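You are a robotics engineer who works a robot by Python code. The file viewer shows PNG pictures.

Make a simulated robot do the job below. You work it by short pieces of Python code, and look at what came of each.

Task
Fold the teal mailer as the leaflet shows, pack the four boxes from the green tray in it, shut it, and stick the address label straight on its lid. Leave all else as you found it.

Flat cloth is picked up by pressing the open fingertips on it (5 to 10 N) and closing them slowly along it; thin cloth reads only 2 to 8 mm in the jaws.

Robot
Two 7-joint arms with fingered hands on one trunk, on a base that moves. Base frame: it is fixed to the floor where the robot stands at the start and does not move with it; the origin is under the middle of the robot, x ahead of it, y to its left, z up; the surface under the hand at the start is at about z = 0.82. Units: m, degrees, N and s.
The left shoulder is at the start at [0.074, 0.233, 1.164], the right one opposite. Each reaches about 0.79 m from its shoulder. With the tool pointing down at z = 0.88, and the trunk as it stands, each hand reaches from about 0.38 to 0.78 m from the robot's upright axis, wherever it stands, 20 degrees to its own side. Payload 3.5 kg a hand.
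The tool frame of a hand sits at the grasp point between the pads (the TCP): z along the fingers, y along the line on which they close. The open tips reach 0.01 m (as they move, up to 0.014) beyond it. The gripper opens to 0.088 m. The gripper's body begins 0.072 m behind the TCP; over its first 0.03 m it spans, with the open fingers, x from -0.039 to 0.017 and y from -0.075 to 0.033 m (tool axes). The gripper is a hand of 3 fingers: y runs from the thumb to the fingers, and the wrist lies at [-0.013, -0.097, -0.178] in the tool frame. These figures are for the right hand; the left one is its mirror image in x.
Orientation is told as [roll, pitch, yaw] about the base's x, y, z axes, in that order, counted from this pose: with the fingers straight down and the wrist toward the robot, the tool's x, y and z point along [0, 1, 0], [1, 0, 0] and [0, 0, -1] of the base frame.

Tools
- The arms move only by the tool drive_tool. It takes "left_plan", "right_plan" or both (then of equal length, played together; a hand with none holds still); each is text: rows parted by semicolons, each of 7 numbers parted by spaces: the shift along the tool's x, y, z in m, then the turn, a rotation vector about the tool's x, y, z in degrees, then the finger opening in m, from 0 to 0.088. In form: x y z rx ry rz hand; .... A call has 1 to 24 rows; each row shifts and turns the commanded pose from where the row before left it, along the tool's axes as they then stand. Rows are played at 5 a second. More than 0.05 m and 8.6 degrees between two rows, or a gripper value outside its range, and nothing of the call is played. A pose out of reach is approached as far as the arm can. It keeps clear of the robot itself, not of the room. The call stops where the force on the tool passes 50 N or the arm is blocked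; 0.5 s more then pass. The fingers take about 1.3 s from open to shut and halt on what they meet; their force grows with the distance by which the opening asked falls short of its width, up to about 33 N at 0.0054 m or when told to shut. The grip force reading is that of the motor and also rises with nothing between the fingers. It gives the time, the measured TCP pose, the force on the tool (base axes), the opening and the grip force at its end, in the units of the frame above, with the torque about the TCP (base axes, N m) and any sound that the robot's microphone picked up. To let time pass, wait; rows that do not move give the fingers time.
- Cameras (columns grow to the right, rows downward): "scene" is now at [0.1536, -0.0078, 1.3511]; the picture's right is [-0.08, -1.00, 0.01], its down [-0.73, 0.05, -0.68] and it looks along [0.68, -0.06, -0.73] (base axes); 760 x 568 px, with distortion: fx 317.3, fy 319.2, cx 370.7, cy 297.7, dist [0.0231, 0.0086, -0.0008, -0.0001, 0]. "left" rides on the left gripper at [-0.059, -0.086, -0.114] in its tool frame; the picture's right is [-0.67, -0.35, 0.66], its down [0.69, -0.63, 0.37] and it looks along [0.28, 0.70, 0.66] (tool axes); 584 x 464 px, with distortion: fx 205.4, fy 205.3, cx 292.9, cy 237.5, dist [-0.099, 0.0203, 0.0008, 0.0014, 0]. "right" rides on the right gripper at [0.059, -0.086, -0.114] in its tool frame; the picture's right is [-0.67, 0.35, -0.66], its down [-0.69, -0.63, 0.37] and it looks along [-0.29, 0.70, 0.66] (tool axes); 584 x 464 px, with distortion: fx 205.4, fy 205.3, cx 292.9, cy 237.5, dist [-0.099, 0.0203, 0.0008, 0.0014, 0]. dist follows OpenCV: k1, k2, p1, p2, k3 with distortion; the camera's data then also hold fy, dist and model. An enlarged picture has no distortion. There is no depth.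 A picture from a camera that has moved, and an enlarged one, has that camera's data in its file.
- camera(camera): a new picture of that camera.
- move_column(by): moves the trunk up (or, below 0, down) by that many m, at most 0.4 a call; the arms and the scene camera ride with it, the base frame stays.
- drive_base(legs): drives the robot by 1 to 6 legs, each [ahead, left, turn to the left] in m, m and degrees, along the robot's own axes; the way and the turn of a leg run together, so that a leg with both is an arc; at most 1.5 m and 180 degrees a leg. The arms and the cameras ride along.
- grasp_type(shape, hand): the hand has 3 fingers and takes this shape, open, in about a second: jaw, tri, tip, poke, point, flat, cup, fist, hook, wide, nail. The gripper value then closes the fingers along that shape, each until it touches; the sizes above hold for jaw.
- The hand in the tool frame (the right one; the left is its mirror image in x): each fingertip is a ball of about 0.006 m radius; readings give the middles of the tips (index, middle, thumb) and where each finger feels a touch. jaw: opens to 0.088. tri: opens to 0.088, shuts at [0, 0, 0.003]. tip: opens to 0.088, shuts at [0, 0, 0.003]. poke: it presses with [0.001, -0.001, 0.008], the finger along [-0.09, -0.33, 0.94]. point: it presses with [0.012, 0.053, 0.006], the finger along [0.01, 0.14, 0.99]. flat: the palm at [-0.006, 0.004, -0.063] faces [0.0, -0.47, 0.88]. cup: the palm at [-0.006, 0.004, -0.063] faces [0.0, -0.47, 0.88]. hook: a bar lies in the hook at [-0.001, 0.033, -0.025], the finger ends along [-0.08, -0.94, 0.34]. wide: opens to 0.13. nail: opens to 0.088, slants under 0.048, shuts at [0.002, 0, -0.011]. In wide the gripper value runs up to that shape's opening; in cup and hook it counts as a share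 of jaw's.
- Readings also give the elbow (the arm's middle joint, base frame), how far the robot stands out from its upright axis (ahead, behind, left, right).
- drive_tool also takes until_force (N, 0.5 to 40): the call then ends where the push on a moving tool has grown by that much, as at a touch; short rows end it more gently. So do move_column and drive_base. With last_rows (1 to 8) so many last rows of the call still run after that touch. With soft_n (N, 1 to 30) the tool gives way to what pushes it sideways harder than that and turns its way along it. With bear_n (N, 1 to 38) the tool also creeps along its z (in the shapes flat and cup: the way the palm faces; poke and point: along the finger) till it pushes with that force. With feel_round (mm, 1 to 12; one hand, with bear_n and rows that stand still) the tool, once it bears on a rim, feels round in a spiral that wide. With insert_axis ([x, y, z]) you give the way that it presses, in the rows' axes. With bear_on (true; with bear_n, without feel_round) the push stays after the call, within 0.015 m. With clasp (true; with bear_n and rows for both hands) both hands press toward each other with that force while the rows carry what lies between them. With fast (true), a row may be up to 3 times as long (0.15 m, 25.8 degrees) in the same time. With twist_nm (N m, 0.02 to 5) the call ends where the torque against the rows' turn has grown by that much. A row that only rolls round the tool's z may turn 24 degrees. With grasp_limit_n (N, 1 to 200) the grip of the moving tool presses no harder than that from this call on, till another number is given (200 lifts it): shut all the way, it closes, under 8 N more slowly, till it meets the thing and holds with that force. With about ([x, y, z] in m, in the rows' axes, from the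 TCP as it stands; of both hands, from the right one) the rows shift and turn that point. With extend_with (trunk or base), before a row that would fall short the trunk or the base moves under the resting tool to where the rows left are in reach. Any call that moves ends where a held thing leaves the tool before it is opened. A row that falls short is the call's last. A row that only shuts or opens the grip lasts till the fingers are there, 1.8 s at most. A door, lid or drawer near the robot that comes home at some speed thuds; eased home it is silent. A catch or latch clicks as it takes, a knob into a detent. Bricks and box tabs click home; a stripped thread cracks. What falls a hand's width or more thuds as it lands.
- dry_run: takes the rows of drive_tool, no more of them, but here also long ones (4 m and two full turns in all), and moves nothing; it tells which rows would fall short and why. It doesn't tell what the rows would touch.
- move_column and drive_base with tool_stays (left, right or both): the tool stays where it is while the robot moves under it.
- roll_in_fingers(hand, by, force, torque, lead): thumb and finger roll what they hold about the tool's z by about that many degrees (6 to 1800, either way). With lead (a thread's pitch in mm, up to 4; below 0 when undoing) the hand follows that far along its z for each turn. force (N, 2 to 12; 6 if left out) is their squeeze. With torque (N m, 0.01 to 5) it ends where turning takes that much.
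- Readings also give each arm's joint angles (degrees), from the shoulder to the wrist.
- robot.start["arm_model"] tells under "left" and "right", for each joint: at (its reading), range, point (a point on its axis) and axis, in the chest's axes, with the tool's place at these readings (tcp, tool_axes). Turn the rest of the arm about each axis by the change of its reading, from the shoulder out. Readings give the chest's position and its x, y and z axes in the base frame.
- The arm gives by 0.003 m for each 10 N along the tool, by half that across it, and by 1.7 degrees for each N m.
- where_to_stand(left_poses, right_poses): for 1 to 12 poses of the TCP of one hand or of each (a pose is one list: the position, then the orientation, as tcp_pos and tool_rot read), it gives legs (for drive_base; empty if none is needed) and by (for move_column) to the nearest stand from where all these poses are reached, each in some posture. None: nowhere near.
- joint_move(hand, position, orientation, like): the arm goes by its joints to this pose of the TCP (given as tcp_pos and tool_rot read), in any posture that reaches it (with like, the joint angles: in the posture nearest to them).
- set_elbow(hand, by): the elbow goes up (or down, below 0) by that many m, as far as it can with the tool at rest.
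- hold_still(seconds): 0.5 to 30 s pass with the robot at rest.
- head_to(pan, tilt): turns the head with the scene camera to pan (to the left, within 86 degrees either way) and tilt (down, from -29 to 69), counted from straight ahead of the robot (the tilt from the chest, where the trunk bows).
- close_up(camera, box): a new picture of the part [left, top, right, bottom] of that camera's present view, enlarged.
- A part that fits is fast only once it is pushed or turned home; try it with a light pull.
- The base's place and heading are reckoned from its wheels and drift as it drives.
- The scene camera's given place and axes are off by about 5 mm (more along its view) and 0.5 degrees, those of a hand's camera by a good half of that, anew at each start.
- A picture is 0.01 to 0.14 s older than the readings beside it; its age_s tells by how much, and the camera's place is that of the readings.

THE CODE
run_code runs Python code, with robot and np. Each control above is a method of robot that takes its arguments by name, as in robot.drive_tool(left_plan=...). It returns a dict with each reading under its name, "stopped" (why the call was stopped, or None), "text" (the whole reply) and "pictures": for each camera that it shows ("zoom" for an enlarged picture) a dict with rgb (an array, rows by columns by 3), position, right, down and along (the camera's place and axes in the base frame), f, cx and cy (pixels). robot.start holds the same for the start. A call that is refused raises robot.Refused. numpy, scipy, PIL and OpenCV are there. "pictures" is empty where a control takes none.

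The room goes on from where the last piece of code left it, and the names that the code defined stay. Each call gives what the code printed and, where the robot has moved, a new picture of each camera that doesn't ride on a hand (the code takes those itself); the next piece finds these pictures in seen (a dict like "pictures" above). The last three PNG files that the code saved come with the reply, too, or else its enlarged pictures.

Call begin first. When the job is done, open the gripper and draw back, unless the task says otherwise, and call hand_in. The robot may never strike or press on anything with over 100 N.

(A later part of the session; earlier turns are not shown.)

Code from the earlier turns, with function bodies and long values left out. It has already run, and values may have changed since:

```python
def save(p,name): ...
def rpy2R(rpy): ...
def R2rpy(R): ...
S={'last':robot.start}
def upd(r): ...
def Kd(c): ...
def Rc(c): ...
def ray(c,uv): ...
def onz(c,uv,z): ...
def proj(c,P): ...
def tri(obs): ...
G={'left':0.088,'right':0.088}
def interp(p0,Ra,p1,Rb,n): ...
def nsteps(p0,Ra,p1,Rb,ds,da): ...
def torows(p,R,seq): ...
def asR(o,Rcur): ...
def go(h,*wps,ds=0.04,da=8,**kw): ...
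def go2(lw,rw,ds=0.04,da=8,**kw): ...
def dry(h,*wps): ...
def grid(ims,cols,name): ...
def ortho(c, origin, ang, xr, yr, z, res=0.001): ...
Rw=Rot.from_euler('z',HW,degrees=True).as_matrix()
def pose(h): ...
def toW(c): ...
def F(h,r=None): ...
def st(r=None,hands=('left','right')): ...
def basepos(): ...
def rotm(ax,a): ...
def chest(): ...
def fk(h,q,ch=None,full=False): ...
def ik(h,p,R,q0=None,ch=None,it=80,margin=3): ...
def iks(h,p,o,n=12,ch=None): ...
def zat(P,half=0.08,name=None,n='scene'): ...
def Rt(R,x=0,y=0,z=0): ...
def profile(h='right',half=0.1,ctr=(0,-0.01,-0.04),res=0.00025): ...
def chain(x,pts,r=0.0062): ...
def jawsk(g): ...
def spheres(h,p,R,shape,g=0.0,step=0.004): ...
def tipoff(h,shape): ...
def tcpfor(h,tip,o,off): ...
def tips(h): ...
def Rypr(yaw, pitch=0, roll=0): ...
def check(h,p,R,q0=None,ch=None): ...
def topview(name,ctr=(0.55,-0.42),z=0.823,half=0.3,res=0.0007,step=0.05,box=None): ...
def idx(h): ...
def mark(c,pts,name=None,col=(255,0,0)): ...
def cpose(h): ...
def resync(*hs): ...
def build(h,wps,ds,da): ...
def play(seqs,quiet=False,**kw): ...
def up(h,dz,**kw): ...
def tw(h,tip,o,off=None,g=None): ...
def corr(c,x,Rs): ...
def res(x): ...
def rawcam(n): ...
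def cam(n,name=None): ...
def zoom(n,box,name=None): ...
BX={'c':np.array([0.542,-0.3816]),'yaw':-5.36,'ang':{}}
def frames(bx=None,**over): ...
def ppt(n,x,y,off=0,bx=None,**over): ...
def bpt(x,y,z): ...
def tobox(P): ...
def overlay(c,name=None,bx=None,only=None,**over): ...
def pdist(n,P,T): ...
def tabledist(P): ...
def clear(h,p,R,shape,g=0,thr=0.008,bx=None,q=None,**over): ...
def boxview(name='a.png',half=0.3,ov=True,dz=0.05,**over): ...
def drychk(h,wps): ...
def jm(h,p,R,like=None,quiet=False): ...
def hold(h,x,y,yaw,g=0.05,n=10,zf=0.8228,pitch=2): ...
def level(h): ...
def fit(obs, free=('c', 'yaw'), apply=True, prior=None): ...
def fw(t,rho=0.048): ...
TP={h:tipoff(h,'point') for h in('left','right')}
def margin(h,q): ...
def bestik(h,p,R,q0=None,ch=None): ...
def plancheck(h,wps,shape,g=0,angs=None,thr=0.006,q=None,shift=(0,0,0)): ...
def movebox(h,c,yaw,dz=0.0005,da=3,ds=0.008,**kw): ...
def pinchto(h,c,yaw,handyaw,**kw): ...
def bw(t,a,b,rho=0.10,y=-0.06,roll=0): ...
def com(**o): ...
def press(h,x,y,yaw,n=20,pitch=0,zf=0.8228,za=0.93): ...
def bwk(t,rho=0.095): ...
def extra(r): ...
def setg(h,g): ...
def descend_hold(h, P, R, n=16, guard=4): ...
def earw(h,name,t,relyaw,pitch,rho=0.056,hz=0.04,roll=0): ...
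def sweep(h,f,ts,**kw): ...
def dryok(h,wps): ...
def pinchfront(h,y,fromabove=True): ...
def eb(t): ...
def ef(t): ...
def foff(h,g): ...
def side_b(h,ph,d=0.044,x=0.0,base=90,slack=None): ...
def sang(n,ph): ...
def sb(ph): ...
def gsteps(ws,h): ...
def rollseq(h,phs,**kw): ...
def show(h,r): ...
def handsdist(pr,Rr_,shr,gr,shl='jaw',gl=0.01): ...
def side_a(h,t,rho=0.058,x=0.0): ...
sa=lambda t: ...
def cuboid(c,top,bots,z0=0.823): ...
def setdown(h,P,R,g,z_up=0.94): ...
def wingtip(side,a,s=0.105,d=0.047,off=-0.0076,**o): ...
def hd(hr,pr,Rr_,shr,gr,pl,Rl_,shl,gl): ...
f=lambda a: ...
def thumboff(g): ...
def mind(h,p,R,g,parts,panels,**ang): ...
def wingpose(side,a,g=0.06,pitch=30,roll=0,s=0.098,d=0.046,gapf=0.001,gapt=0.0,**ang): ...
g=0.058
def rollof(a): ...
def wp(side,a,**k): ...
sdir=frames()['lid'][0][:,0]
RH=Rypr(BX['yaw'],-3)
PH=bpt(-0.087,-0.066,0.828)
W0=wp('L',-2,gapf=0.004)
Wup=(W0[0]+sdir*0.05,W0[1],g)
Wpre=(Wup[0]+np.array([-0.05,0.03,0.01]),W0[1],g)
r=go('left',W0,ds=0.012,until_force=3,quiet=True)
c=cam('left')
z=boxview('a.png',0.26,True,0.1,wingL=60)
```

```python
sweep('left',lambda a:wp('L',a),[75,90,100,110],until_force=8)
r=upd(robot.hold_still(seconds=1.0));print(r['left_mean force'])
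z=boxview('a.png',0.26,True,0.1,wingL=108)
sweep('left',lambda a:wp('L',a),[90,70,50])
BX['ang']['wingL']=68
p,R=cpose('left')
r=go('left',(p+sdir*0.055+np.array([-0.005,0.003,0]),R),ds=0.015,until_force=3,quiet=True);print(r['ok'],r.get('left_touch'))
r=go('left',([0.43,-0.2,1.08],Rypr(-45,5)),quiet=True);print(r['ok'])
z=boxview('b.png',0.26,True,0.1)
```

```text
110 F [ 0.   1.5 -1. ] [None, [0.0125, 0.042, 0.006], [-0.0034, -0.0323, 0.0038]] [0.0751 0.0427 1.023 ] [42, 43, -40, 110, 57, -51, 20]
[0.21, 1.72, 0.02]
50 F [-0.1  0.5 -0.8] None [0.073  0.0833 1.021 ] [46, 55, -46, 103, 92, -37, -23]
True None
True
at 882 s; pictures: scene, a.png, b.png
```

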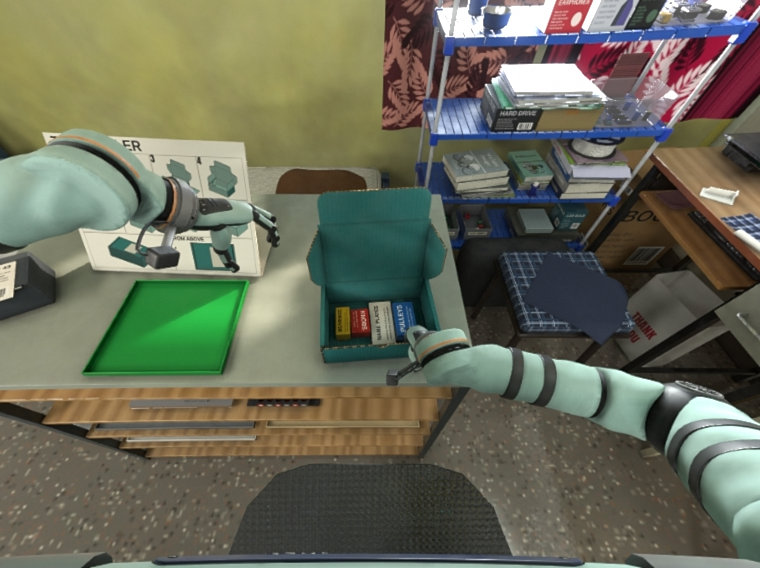

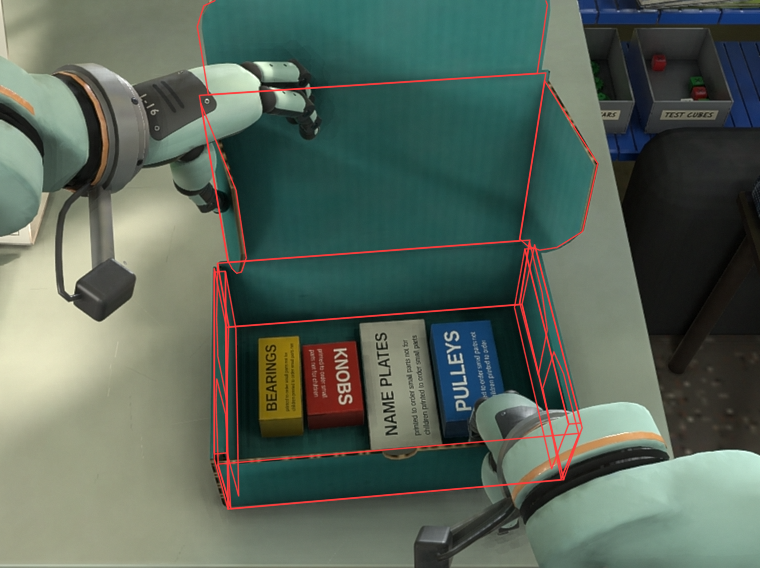

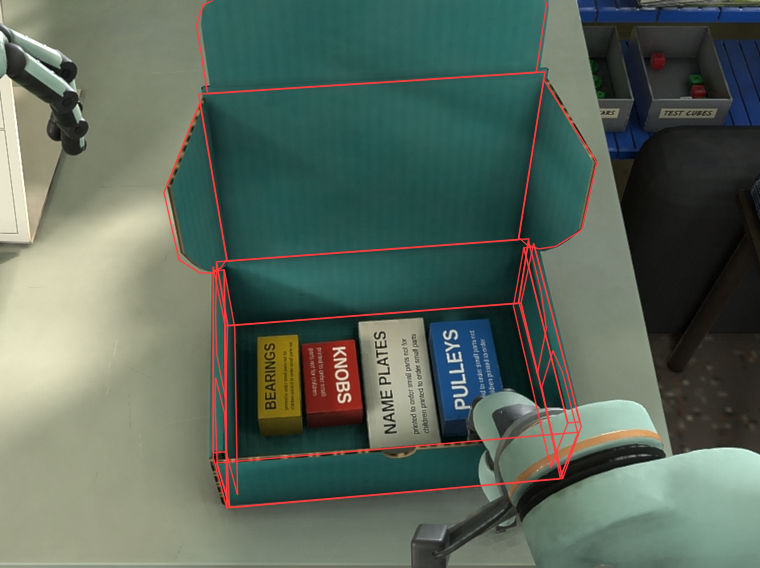

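```python
z=zat(bpt(0.03,0,0.95),0.26);save(z,'a.png')
BX['ang']['tuck']=4
def tuckpose(a,y=0.06,lev=0.05,side=20,lagk=0.4,g=None):
    lag=max(0,(a-60)*lagk)
    P=ppt('tuck',0.298+lev,y,0,tuck=a)
    Rk=frames(tuck=a-lag)['tuck'][0]   # columns: along flap, left, inner normal
    R=np.c_[Rk[:,1],-Rk[:,2],-Rk[:,0]]
    R=Rt(R,0,-side,0)
    return (P-R@np.array([0,0,0.003]),R,g)
As=[4,30,60,80,100,114]
W=[tuckpose(a) for a in As]
print(np.linalg.det(W[0][1]),W[0][1][:,2])
plancheck('left',W,'jaw',0.003,[{'tuck':a} for a in As],q=S['last']['left_joint angles'],thr=0.01)
print([hd('',*pose('right'),'jaw',0.034,w[0],w[1],'jaw',0.003) for w in W])
```

```text
1.0 [ 0.0327 -0.3405 -0.9397]
0 e0.000 [77, 46, -60, 99, 78, -84, 107] elb [ 0.3  -0.01  1.22] ['thumb-tuck 1', 'index-tuck -0', 'middle-tuck -0']
1 e0.000 [67, 47, -64, 118, 41, -87, 123] elb [0.28 0.01 1.18] ['thumb-tuck 1', 'index-tuck -0', 'middle-tuck -0']
2 e0.000 [56, 44, -75, 120, -7, -91, 133] elb [0.26 0.   1.12] ['thumb-tuck 1', 'index-tuck -0', 'middle-tuck -0']
3 e0.000 [53, 41, -80, 114, -26, -93, 140] elb [ 0.25 -0.    1.09] ['thumb-tuck 1', 'index-tuck 0', 'middle-tuck -1']
4 e0.000 [50, 37, -84, 103, -42, -97, 148] elb [ 0.25 -0.02  1.07] ['thumb-tuck 0', 'index-tuck 0', 'middle-tuck -1']
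5 e0.000 [49, 34, -86, 94, -51, -100, 155] elb [ 0.24 -0.03  1.06] ['wrist-front 8', 'thumb-tuck -1', 'index-tuck -0', 'middle-tuck -2', 'wrist-outL 8', 'wrist-earFL 9', 'forearm-front 8', 'forearm-outL 8', 'forearm-earFL 9']
[(np.float64(0.234), 'wrist', 'camera'), (np.float64(0.154), 'wrist', 'camera'), (np.float64(0.079), 'wrist', 'camera'), (np.float64(0.055), 'camera', 'camera'), (np.float64(0.04), 'camera', 'camera'), (np.float64(0.053), 'camera', 'camera')]
at 882 s; pictures: a.png
```

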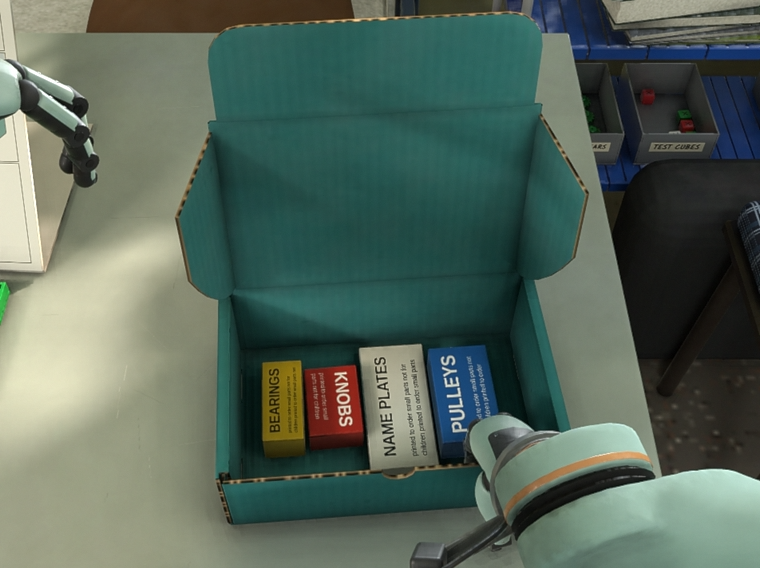

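```python
obs=[(z,'floor',-0.079,0.118,np.array([231,524]),-0.0014),
(z,'lid',0.298,0.108,np.array([209,122])),(z,'lid',0.298,-0.108,np.array([541,104])),
(z,'wingL',0.271,0.17,np.array([177,219])),(z,'wingR',0.271,-0.17,np.array([586,194])),
(z,'wingL',0.213,0.17,np.array([190,282])),(z,'wingR',0.213,-0.17,np.array([575,258])),
(z,'tuck',0.364,0.085,np.array([236,27])),(z,'tuck',0.364,-0.085,np.array([516,14]))]
fit(obs,('c','yaw','lid','wingL','wingR','tuck'))
overlay(z,'a.png')
a0=BX['ang']['tuck']
tp=lambda a,g=None: tuckpose(a,y=0.06,lev=0.05,side=25,lagk=0.5,g=g)
As=[a0,30,60,80,106]
W=[tp(a) for a in As]
plancheck('left',W,'jaw',0.003,[{'tuck':a} for a in As],q=S['last']['left_joint angles'],thr=0.025)
W0=tp(a0,0.03);Wup=(W0[0]-W0[1][:,2]*0.05,W0[1],0.03)
print(dryok('left',[(np.array([0.45,-0.24,1.16]),Wup[1]),Wup,W0]+W[1:]))
```

```text
fit [ 0.4591 -0.3963] 5.1 {'front': np.float64(87.8), 'back': np.float64(84.7), 'lid': np.float64(0.9), 'earBR': np.float64(90.5), 'earFR': 89, 'earBL': 89, 'earFL': 88, 'outL': 90, 'spL': 90.0, 'inL': 90.0, 'outR': 90, 'spR': 90.0, 'inR': 90.0, 'wingL': np.float64(69.6), 'wingR': np.float64(69.6), 'tuck': np.float64(-1.1)} res [ 0.5 -0.2 -0.2  0.6  0.3  0.7 -0.2 -1.1  1.2 -0.5  0.4  0.2 -1.2  0.5 -2.   0.1  1.2 -0.6]
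0 e0.000 [77, 46, -59, 94, 84, -78, 101] elb [ 0.3  -0.01  1.22] ['thumb-tuck 1', 'index-tuck -0', 'middle-tuck -0']
1 e0.000 [65, 49, -62, 117, 37, -78, 120] elb [0.28 0.02 1.17] ['thumb-tuck 1', 'index-tuck -0', 'middle-tuck -0']
2 e0.000 [51, 45, -69, 119, -15, -78, 130] elb [0.24 0.02 1.1 ] ['thumb-tuck 1', 'index-tuck -0', 'middle-tuck -0']
3 e0.000 [47, 43, -73, 114, -33, -79, 136] elb [0.23 0.01 1.08] ['thumb-tuck 1', 'index-tuck 0', 'middle-tuck -1']
4 e0.000 [45, 38, -77, 102, -53, -82, 148] elb [ 0.22 -0.    1.06] ['thumb-tuck -1', 'index-tuck 0', 'middle-tuck -2']
True
at 882 s; pictures: scene, a.png
```

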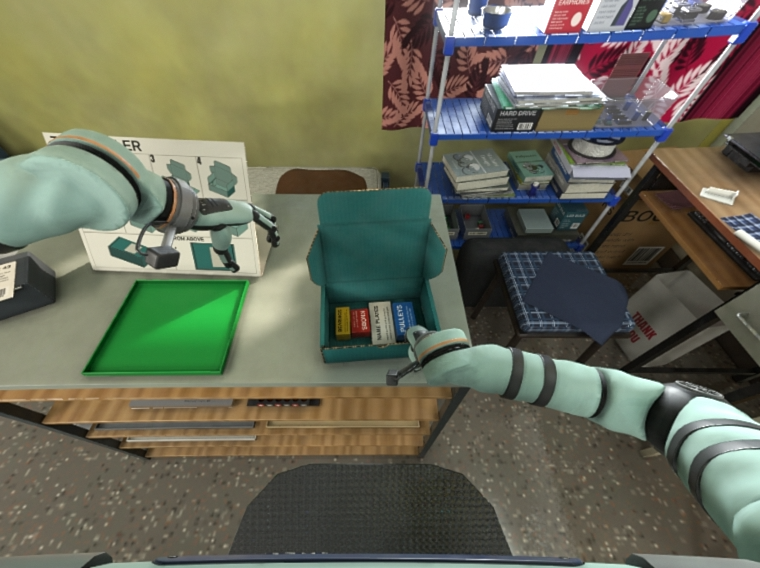

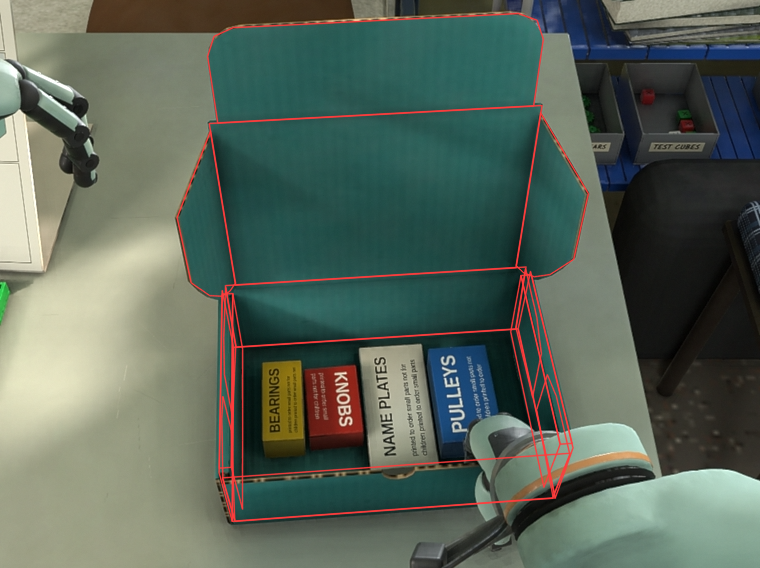

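```python
BX['ang']['tuck']=2
tp=lambda a,g=None: tuckpose(a,y=0.055,lev=0.048,side=25,lagk=0.5,g=g)
W0=tp(2,0.03);Wup=(W0[0]-W0[1][:,2]*0.05,W0[1],0.03)
r=go('left',(np.array([0.45,-0.24,1.16]),Wup[1],0.03),Wup,quiet=True);assert r['ok']
r=go('left',W0,ds=0.012,until_force=3,quiet=True);assert r['ok']
r=go('left',(None,None,0.0,1),(None,None,None,2),quiet=True);print(r.get('left_touch'),F('left'))
sweep('left',tp,[15,30,45,60],until_force=12)
z=boxview('a.png',0.26,True,0.12,tuck=60)
c=cam('left');overlay(c,'b.png',only=['lid','tuck','wingL','wingR'],tuck=60)
```

```text
[[-0.0046, -0.0012, 0.0032], [0.0091, -0.0024, 0.0033], [0.0002, -0.0045, 0.0017]] [ 0.3878  0.0981 -0.1   ]
['left_touch: [[-0.0062, 0.0005, 0.0023], [0.0079, -0.0025, 0.0022], [-0.0007, -0.0037, 0.0013]]', 'right_still pressing with: 16', 'right_touch: [[0.0097, 0.0243, 0.0108], [-0.0082, 0.0197, 0.0106], -]', "stopped in row 11 (left hand): the force on the tool changed by as much as was asked; the commanded pose now lies on the row's line, as far along as the tool got"]
60 F [-0.2 -0.7  1.9] [[-0.0062, 0.0005, 0.0023], [0.0079, -0.0025, 0.0022], [-0.0007, -0.0037, 0.0013]] [0.0717 0.0515 1.09  ] [63, 48, -62, 119, 30, -78, 121]
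Traceback (most recent call last):
  File "code140", line 7, in <module>
    sweep('left',tp,[15,30,45,60],until_force=12)
    ~~~~~^^^^^^^^^^^^^^^^^^^^^^^^^^^^^^^^^^^^^^^^
  File "code54", line 12, in sweep
    assert r['ok']
           ~^^^^^^
AssertionError
at 893 s; pictures: scene
```

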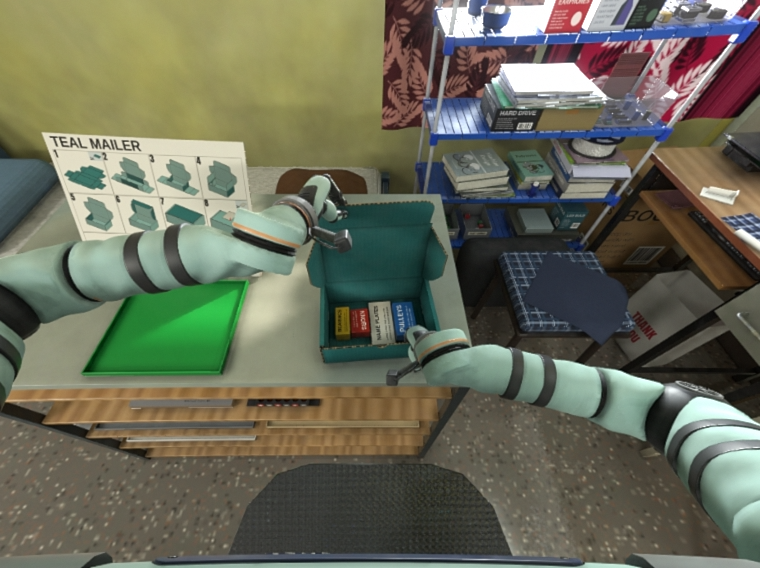

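```python
st()
z=boxview('a.png',0.26,True,0.12,tuck=35)
c=cam('left');overlay(c,'b.png',only=['lid','tuck','wingL','wingR'],tuck=35)
print(tobox(cpose('left')[0]),tobox(pose('left')[0]),[tobox(tp(a)[0]) for a in [30,35,40]])
print(S['last']['text'][:1500])
```

```text
left p [ 0.5227 -0.3325  1.0899] rot [-25.1 -30.1   4.7] F [-0.2 -0.7  1.9] gap 0.0 gf 33.0 q [63, 48, -62, 119, 30, -78, 121]
right p [ 0.3777 -0.471   0.8334] rot [0.2 2.1 6.3] F [ 1.8 -1.4 16.5] gap 0.0321 gf 0.1 q [36, 37, -65, 115, 40, -95, 102]
[0.0691 0.0578 1.0899] [0.0691 0.0578 1.0899] [array([0.0737, 0.0563, 1.087 ]), array([0.0698, 0.0563, 1.0849]), array([0.0661, 0.0563, 1.0825])]
time: 893.2
left_tcp_pos: [0.4252, -0.4506, 1.0899]
left_tool_rot: [-25.1, -30.1, -9.5]
left_ft_force: [-0.4, -0.6, 1.9]
left_wrist_torque: [0.08, 0.17, -0.01]
left_finger_gap: 0.0
left_finger_force: 33.0
left_shape: jaw
left_fingertips: [[-0.0051, 0.0024, 0.0038], [0.009, 0.0015, 0.0031], [-0.0024, -0.0062, 0.0013]]
left_touch: [[-0.0062, 0.0005, 0.0023], [0.0079, -0.0025, 0.0022], [-0.0007, -0.0037, 0.0013]]
left_joint angles: [62.8, 48.5, -61.7, 119.3, 30.3, -78.3, 121.0]
left_elbow: [0.27, -0.0513, 1.1599]
right_tcp_pos: [0.2506, -0.5493, 0.8334]
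right_tool_rot: [0.2, 2.1, -7.9]
right_ft_force: [1.4, -1.8, 16.5]
right_still pressing with: 16
right_wrist_torque: [0.02, -0.37, -0.05]
right_finger_gap: 0.0321
right_finger_force: 0.1
right_shape: jaw
right_fingertips: [[0.0057, 0.0227, 0.0028], [-0.0093, 0.0223, 0.0032], [0.0002, -0.0241, 0.0024]]
right_touch: [[0.0097, 0.0243, 0.0108], [-0.0082, 0.0197, 0.0106], -]
right_joint angles: [35.8, 37.3, -64.9, 115.2, 40.0, -95.4, 101.6]
right_elbow: [0.006, -0.7928, 1.031]
left joints allow a turn about the tool's z of: [330.0, -80.0]
trunk travel left (down, up): [-0.31, 0.144]
robot x, y, heading: [-0.1072, -0.3715, -13.7]
stands out: [0.558, 0.245, 0.463, 0.448]
chest position: [-0.1161, -0.3681, 1.2342]
chest axes: [[0.9698, -0.2368, -0.0577], [0.2372, 0.9715, -0.0001], [0.056, -0.0135, 0.9983]]
head pan, tilt: [0.1, 50.0]
stops so far: 1, the hardest at 55 N
stopped in row 11 (left hand): the force on the tool changed by as m
at 893 s; pictures: a.png, b.png
```

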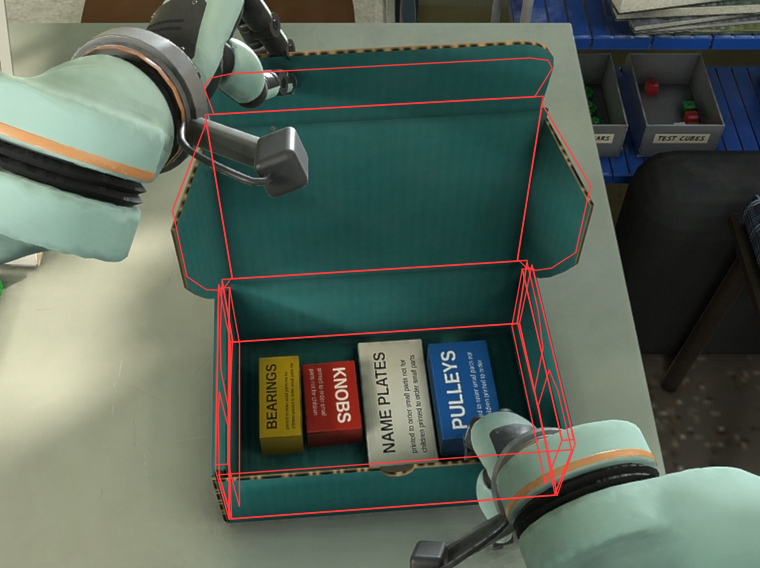

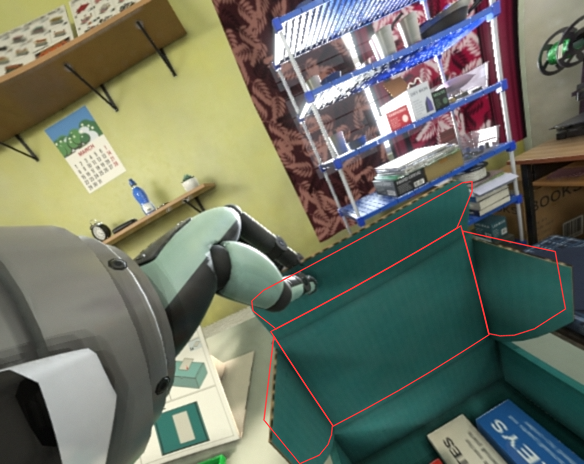

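```python
obs=[(z,'lid',0.298,-0.108,np.array([545,103])),
(z,'wingL',0.271,0.17,np.array([174,229])),(z,'wingR',0.271,-0.17,np.array([592,204])),
(z,'wingL',0.213,0.17,np.array([186,289])),(z,'wingR',0.213,-0.17,np.array([577,264])),
(z,'tuck',0.364,-0.085,np.array([524,41]))]
BX['ang']['tuck']=20
fit(obs,('lid','tuck'))
Rk,tk=frames()['tuck'];print((tips('left')-tk)@Rk-[0.298,0,0])
overlay(z,'a.png');overlay(c,'b.png',only=['lid','tuck','wingL','wingR'])
```

```text
fit [ 0.4591 -0.3963] 5.1 {'front': np.float64(87.8), 'back': np.float64(84.7), 'lid': np.float64(5.7), 'earBR': np.float64(90.5), 'earFR': 89, 'earBL': 89, 'earFL': 88, 'outL': 90, 'spL': 90.0, 'inL': 90.0, 'outR': 90, 'spR': 90.0, 'inR': 90.0, 'wingL': np.float64(69.6), 'wingR': np.float64(69.6), 'tuck': np.float64(13.2)} res [ 1.1  3.4 -0.9 -0.9  0.2 -0.9  0.8 -1.3 -0.9 -0.8  3.  -0.5]
[[ 0.0496  0.0515 -0.0004]
 [ 0.0442  0.0646 -0.0011]
 [ 0.0482  0.0551  0.0082]]
at 893 s; pictures: a.png, b.png
```

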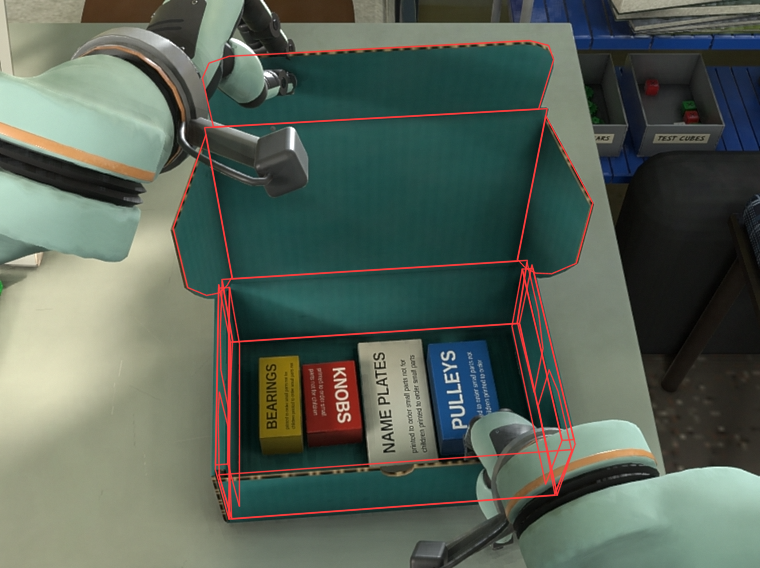

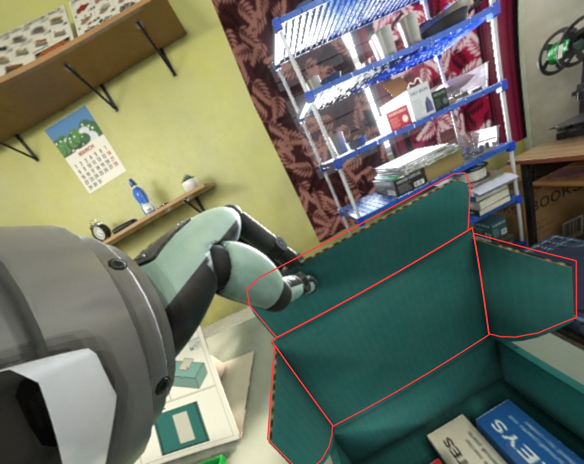

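```python
BX['ang']['lid']=1.5
for a in [42,52,65]:
    sweep('left',tp,[a],until_force=20)
z=boxview('a.png',0.26,True,0.12,tuck=65)
c=cam('left');overlay(c,'b.png',only=['lid','tuck','wingL','wingR'],tuck=65)
```

```text
42 F [-2.   3.7 12.8] [[-0.0067, 0.0007, 0.0023], [0.0093, -0.0005, 0.0031], [-0.0009, -0.0027, 0.0015]] [0.0647 0.0501 1.0855] [58, 47, -63, 121, 16, -80, 123]
52 F [-1.   1.7 12.1] [[-0.0049, -0.0002, 0.0029], [0.0089, -0.001, 0.0032], [-0.0011, -0.0035, 0.0019]] [0.0592 0.0495 1.0824] [54, 46, -67, 121, -2, -79, 127]
65 F [-0.9  1.8 10.4] [[-0.0049, -0.0002, 0.0035], [0.0093, -0.0001, 0.0029], [-0.0004, -0.003, 0.0021]] [0.0527 0.05   1.0719] [51, 44, -71, 118, -20, -80, 133]
at 897 s; pictures: scene, a.png, b.png
```

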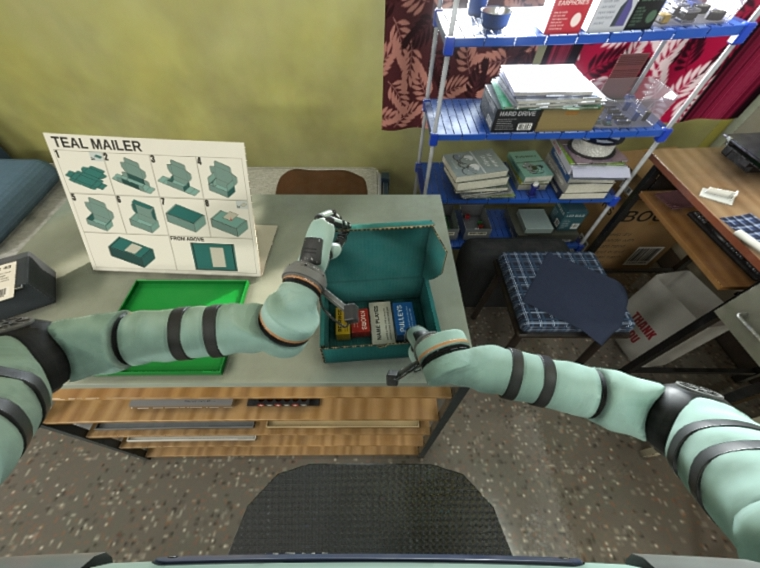

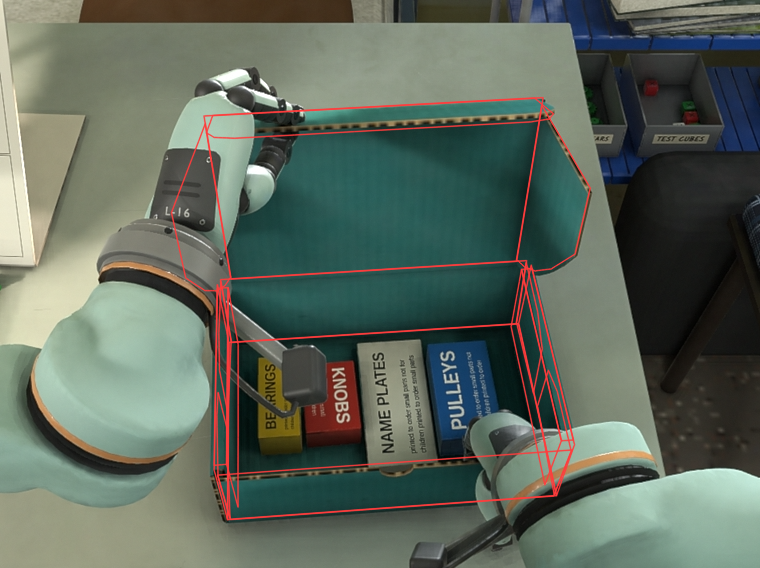

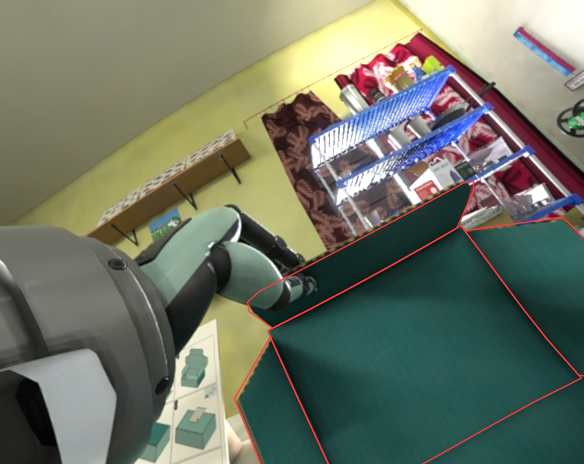

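```python
def moment(h,P,n=1.5):
    r=upd(robot.hold_still(seconds=n));f=Rw.T@np.array(r[h+'_mean force']);t=Rw.T@np.array(r[h+'_wrist_torque'])
    ax=frames()['floor'][0][:,1];p=pose(h)[0]
    return 'F',np.round(f,1),'T',np.round(t,2),'M',[round(float((t+np.cross(p-Q,f))@ax),3) for Q in P]
H1=ppt('lid',0.298,0);H0=ppt('lid',0.149,0)
print(moment('left',[H1,H0]))
for a in [80,92,106]:
    sweep('left',tp,[a],until_force=20)
    print(moment('left',[H1,H0],1.0))
z=boxview('a.png',0.26,True,0.12,tuck=104)
c=cam('left');overlay(c,'b.png',only=['lid','tuck','wingL','wingR'],tuck=104)
```

```text
('F', array([-1.1,  1.2,  8.9]), 'T', array([ 0.01, -0.06, -0.02]), 'M', [0.293, 0.055])
80 F [-0.3  0.2  8.5] [[-0.0052, -0.0011, 0.0031], [0.0098, 0.0001, 0.0047], [-0.0002, -0.0042, 0.0021]] [0.0475 0.0493 1.0563] [48, 42, -74, 114, -34, -80, 137]
('F', array([-1. , -0.3,  8.1]), 'T', array([-0.05, -0.19,  0.03]), 'M', [0.189, -0.041])
92 F [ 0.4 -0.7 11.3] [[-0.0056, -0.0006, 0.0039], [0.0115, 0.0011, 0.006], [0.0002, -0.0038, 0.0023]] [0.0448 0.0497 1.0477] [46, 40, -76, 108, -44, -81, 142]
('F', array([ 0.1, -0.8, 11.7]), 'T', array([-0.  , -0.36,  0.06]), 'M', [0.229, 0.119])
106 F [ 0.2  1.7 15.1] [[-0.0049, -0.0009, 0.0043], [0.0118, 0.0041, 0.0098], [-0.0003, -0.004, -0.0003]] [0.0455 0.0491 1.0396] [46, 38, -78, 101, -53, -85, 150]
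('F', array([-0.1,  1.9, 15.3]), 'T', array([-0.01, -0.58,  0.07]), 'M', [0.176, 0.043])
at 904 s; pictures: scene, a.png, b.png
```

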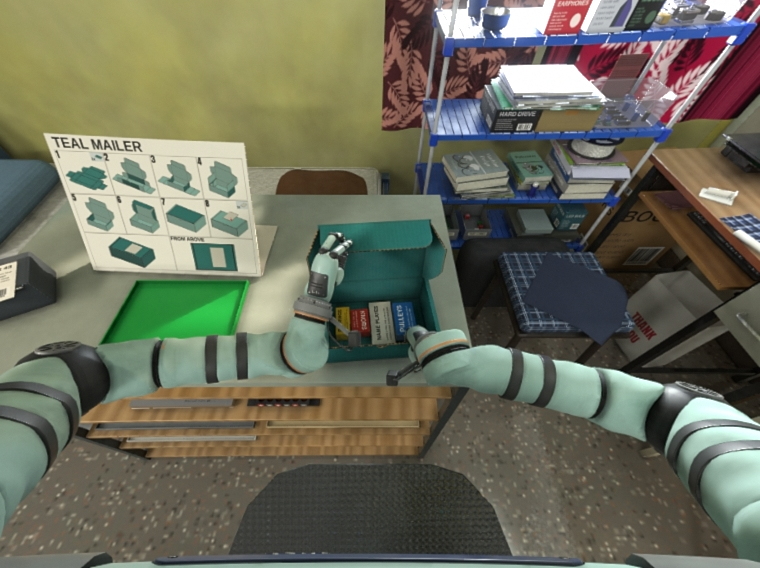

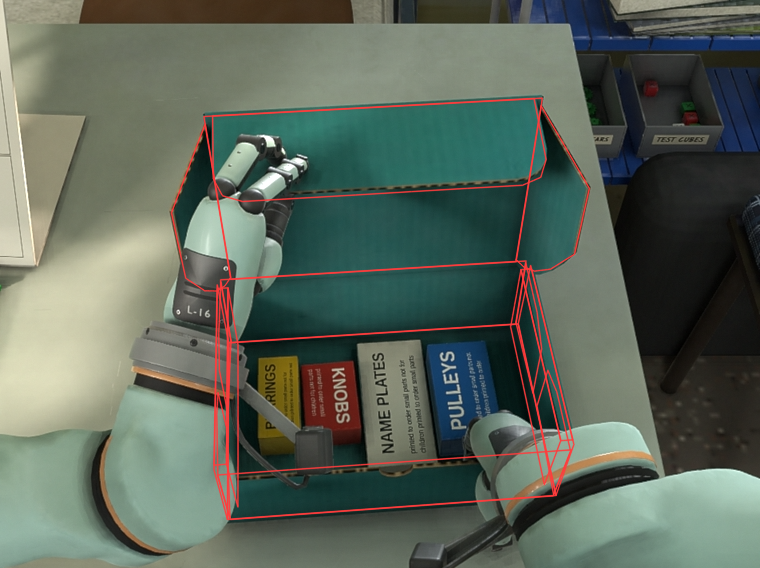

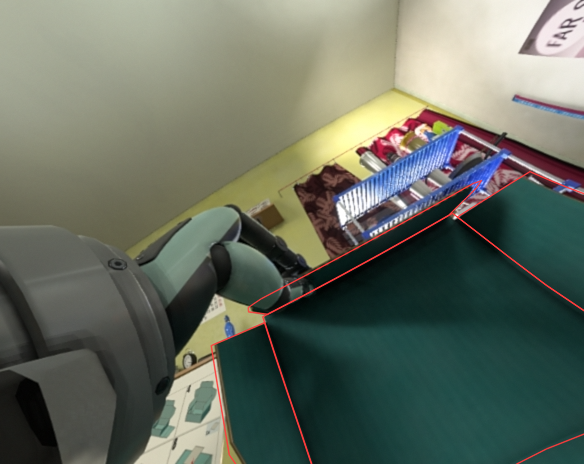

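```python
sweep('left',tp,[92,80,68],until_force=20)
setg('left',0.03)
p,R=cpose('left')
r=go('left',(p-R[:,2]*0.05,R),ds=0.015,quiet=True);print(r.get('left_touch'))
r=go('left',([0.40,-0.20,1.09],Rypr(-30,20)),quiet=True);print(r['ok'])
resync('right');r=up('right',0.09,ds=0.02,quiet=True);print(r.get('right_touch'))
r=go('right',([0.40,-0.58,1.02],Rypr(30,10)),quiet=True);print(r['ok'])
z=zat(bpt(0.02,0,0.93),0.22);save(z,'a.png')
```

```text
68 F [-0.   0.1  0.7] [[-0.0057, -0.002, 0.0032], [0.0101, -0.0018, 0.0038], [-0.0007, -0.0051, 0.002]] [0.0519 0.0499 1.063 ] [50, 43, -71, 117, -24, -79, 132]
None
True
None
True
at 914 s; pictures: scene, a.png
```

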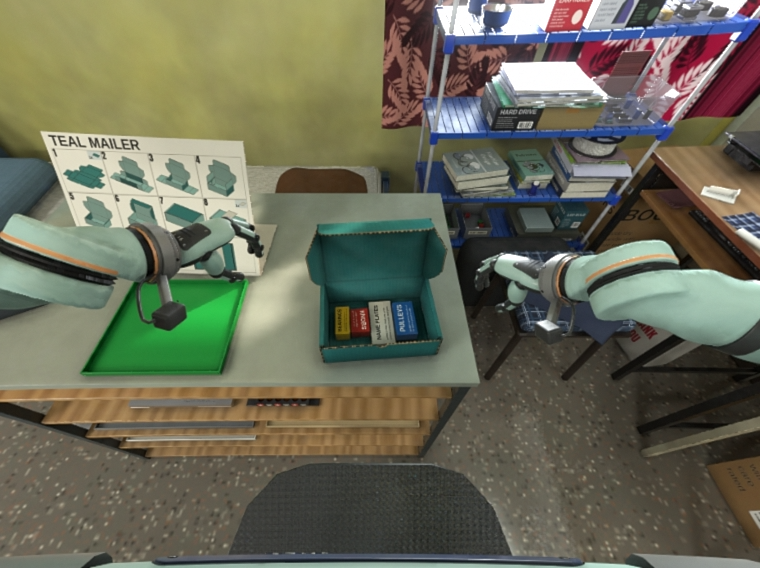

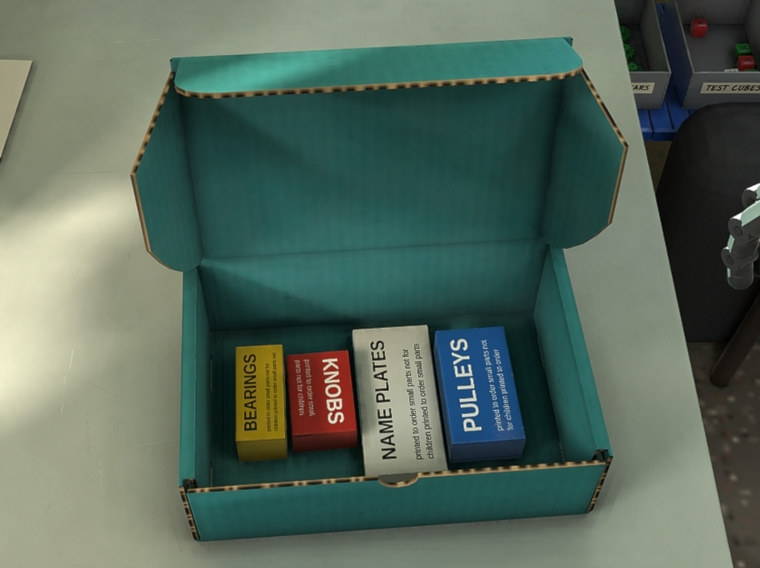

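```python
obs=[(z,'floor',-0.079,0.118,np.array([197,541]),-0.0014),(z,'floor',-0.079,-0.118,np.array([589,512]),-0.0014),
(z,'lid',0.298,0.108,np.array([171,60])),(z,'lid',0.298,-0.108,np.array([572,39])),
(z,'wingL',0.271,0.17,np.array([133,176])),(z,'wingR',0.271,-0.17,np.array([626,147])),
(z,'wingL',0.213,0.17,np.array([149,252])),(z,'wingR',0.213,-0.17,np.array([612,222])),
(z,'tuck',0.364,0.085,np.array([208,96])),(z,'tuck',0.364,-0.085,np.array([552,77]))]
BX['ang']['tuck']=66
fit(obs,('c','yaw','lid','wingL','wingR','tuck'))
z1=zat(bpt(0.02,0.105,0.87),0.1);save(z1,'a.png')
z2=zat(bpt(0.02,-0.105,0.87),0.1);save(z2,'b.png')
overlay(z,'c.png')
```

```text
fit [ 0.4589 -0.3959] 5.1 {'front': np.float64(87.8), 'back': np.float64(84.7), 'lid': np.float64(1.4), 'earBR': np.float64(90.5), 'earFR': 89, 'earBL': 89, 'earFL': 88, 'outL': 90, 'spL': 90.0, 'inL': 90.0, 'outR': 90, 'spR': 90.0, 'inR': 90.0, 'wingL': np.float64(70.0), 'wingR': np.float64(68.7), 'tuck': np.float64(69.1)} res [ 0.9 -0.2 -1.3  0.2 -0.5  0.4 -0.6 -0.  -0.3 -0.6  1.1 -0.9  0.3  0.2 -1.1  0.8 -0.5  0.2  2.  -0. ]
at 914 s; pictures: a.png, b.png, c.png
```

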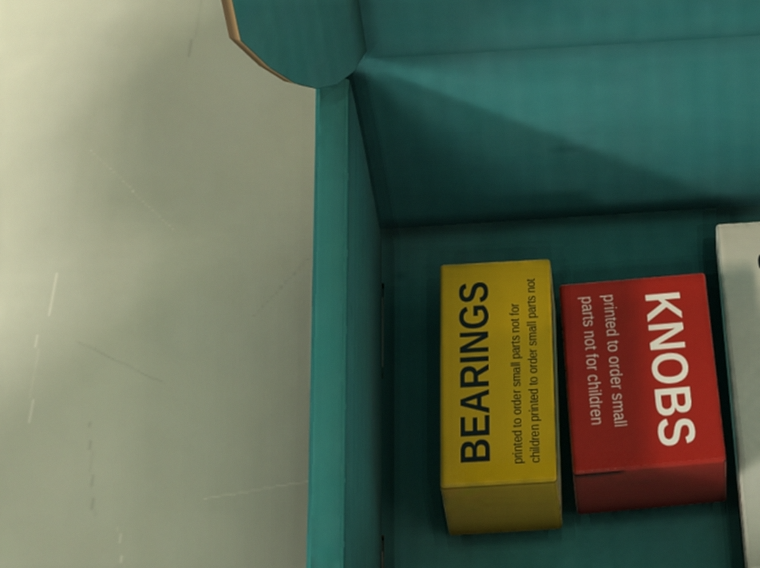

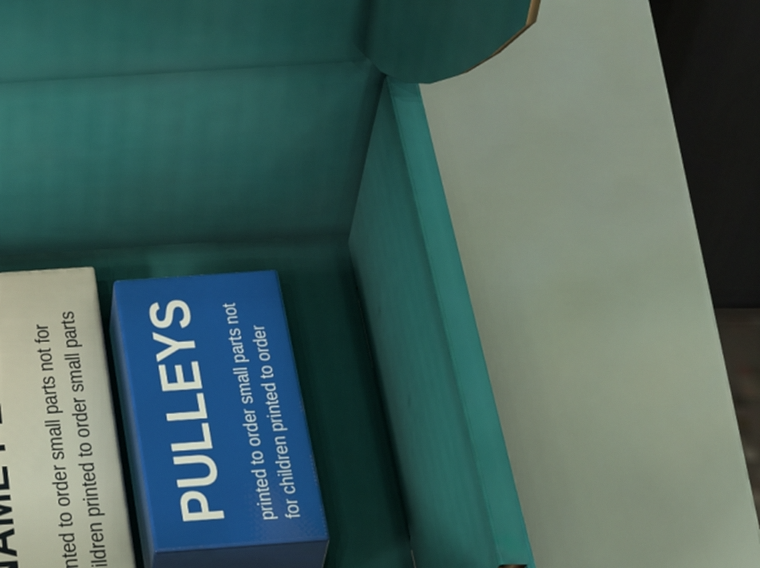

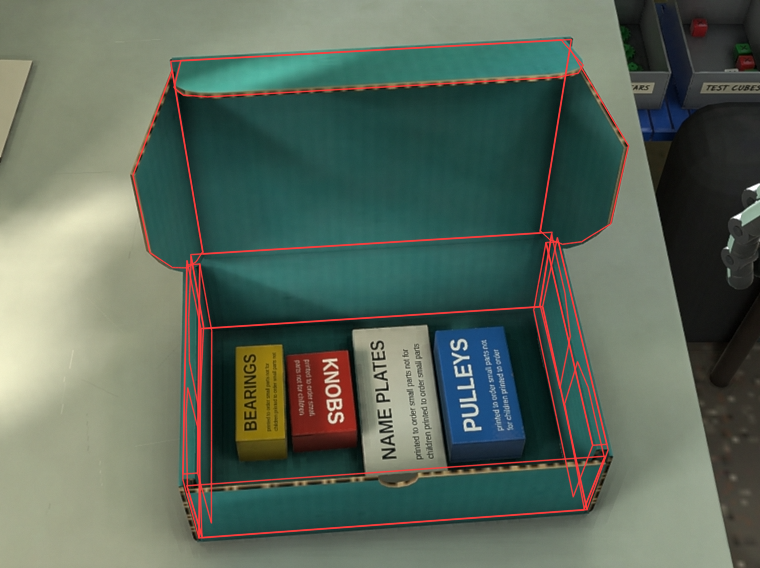

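```python
r=upd(robot.grasp_type(shape='point',hand='left'));G['left']=0.088;resync('left');TP['left']=idx('left')
Rs=Rypr(-55,-5)
tipL=bpt(-0.012,0.1145,0.8945+0.006)
w1=tw('left',tipL+[0,0,0.03],Rs,TP['left']);w2=tw('left',tipL-[0,0,0.005],Rs,TP['left'])
plancheck('left',[w1,tw('left',tipL,Rs,TP['left'])],'point',0,q=S['last']['left_joint angles'],thr=0.012)
print(tobox(onz(z1,np.array([312,400]),0.8955)),tobox(onz(z1,np.array([346,400]),0.8955)))
print(tobox(onz(z2,np.array([448,350]),0.8955)),tobox(onz(z2,np.array([481,350]),0.8955)))
```

```text
0 e0.000 [85, 65, -103, 115, 78, -32, 30] elb [0.26 0.06 1.27] []
1 e0.000 [81, 63, -103, 112, 73, -31, 32] elb [0.26 0.05 1.25] ['index-outL -1', 'index-spL -2', 'index-inL 1', 'index-earFL 12']
[-0.0294  0.1192  0.8955] [-0.0301  0.1109  0.8955]
[-0.0172 -0.1111  0.8955] [-0.0179 -0.1192  0.8955]
at 916 s; pictures: scene
```

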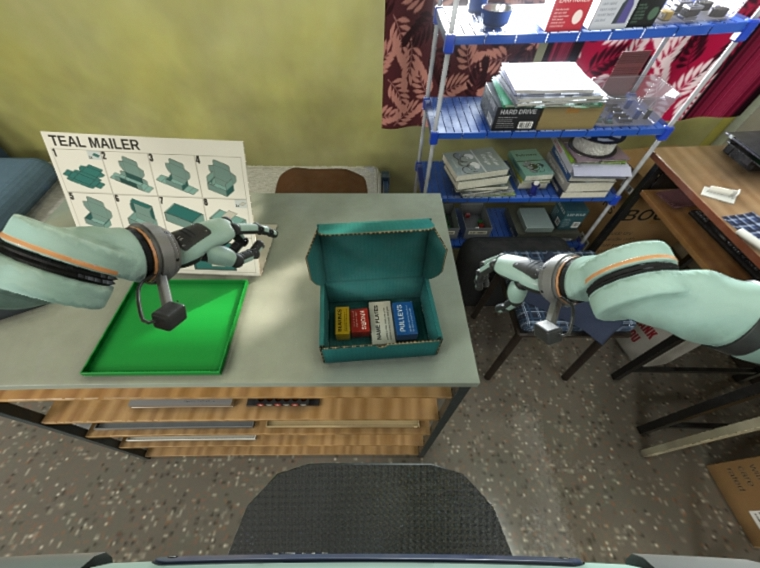

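```python
tipL=bpt(-0.012,0.1150,0.8945+0.006)
w1=tw('left',tipL+[0,0,0.025],Rs,TP['left']);w2=tw('left',tipL-[0,0,0.005],Rs,TP['left'])
w0=tw('left',tipL+[-0.04,0.04,0.07],Rs,TP['left'])
r=go('left',w0,w1,quiet=True);assert r['ok'];print(tobox(tips('left')[0]))
r=go('left',w2,ds=0.006,until_force=3,quiet=True);print(tobox(tips('left')[0]),F('left'))
r=go('left',(None,None,None,10),bear_n=22);print(tobox(tips('left')[0]))
z1=zat(bpt(0.0,0.105,0.87),0.1);save(z1,'a.png')
resync('left');r=go('left',w1,ds=0.008)
r=go('left',w0,quiet=True)
z1=zat(bpt(0.0,0.105,0.87),0.1);save(z1,'b.png')
```

```text
[-0.0127  0.1174  0.9252]
['left_touch: [[-0.0136, 0.0546, 0.0043], -, -]', "stopped in row 5 (left hand): the force on the tool changed by as much as was asked; the commanded pose now lies on the row's line, as far along as the tool got"]
[-0.0137  0.1172  0.8985] [-0.5104  0.3866  0.7   ]
['left_mean force: [-1.54, 5.43, 18.35]', 'left_touch: [[-0.0132, 0.0574, 0.0046], -, -]', 'right_mean force: [-0.04, 0.12, -0.01]']
left p [ 0.414  -0.2305  0.9011] rot [ -0.5   2.4 -55.1] F [-3.   5.3 21.7] gap 0.0001 gf 0.0 q [75, 64, -98, 112, 71, -31, 30]
[-0.0126  0.1175  0.8991]
left p [ 0.4129 -0.2309  0.9201] rot [  0.5   7.4 -54.5] F [-0.2 -0.3  0.2] gap 0.0001 gf 0.1 q [81, 64, -99, 114, 77, -38, 32]
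at 925 s; pictures: scene, a.png, b.png
```

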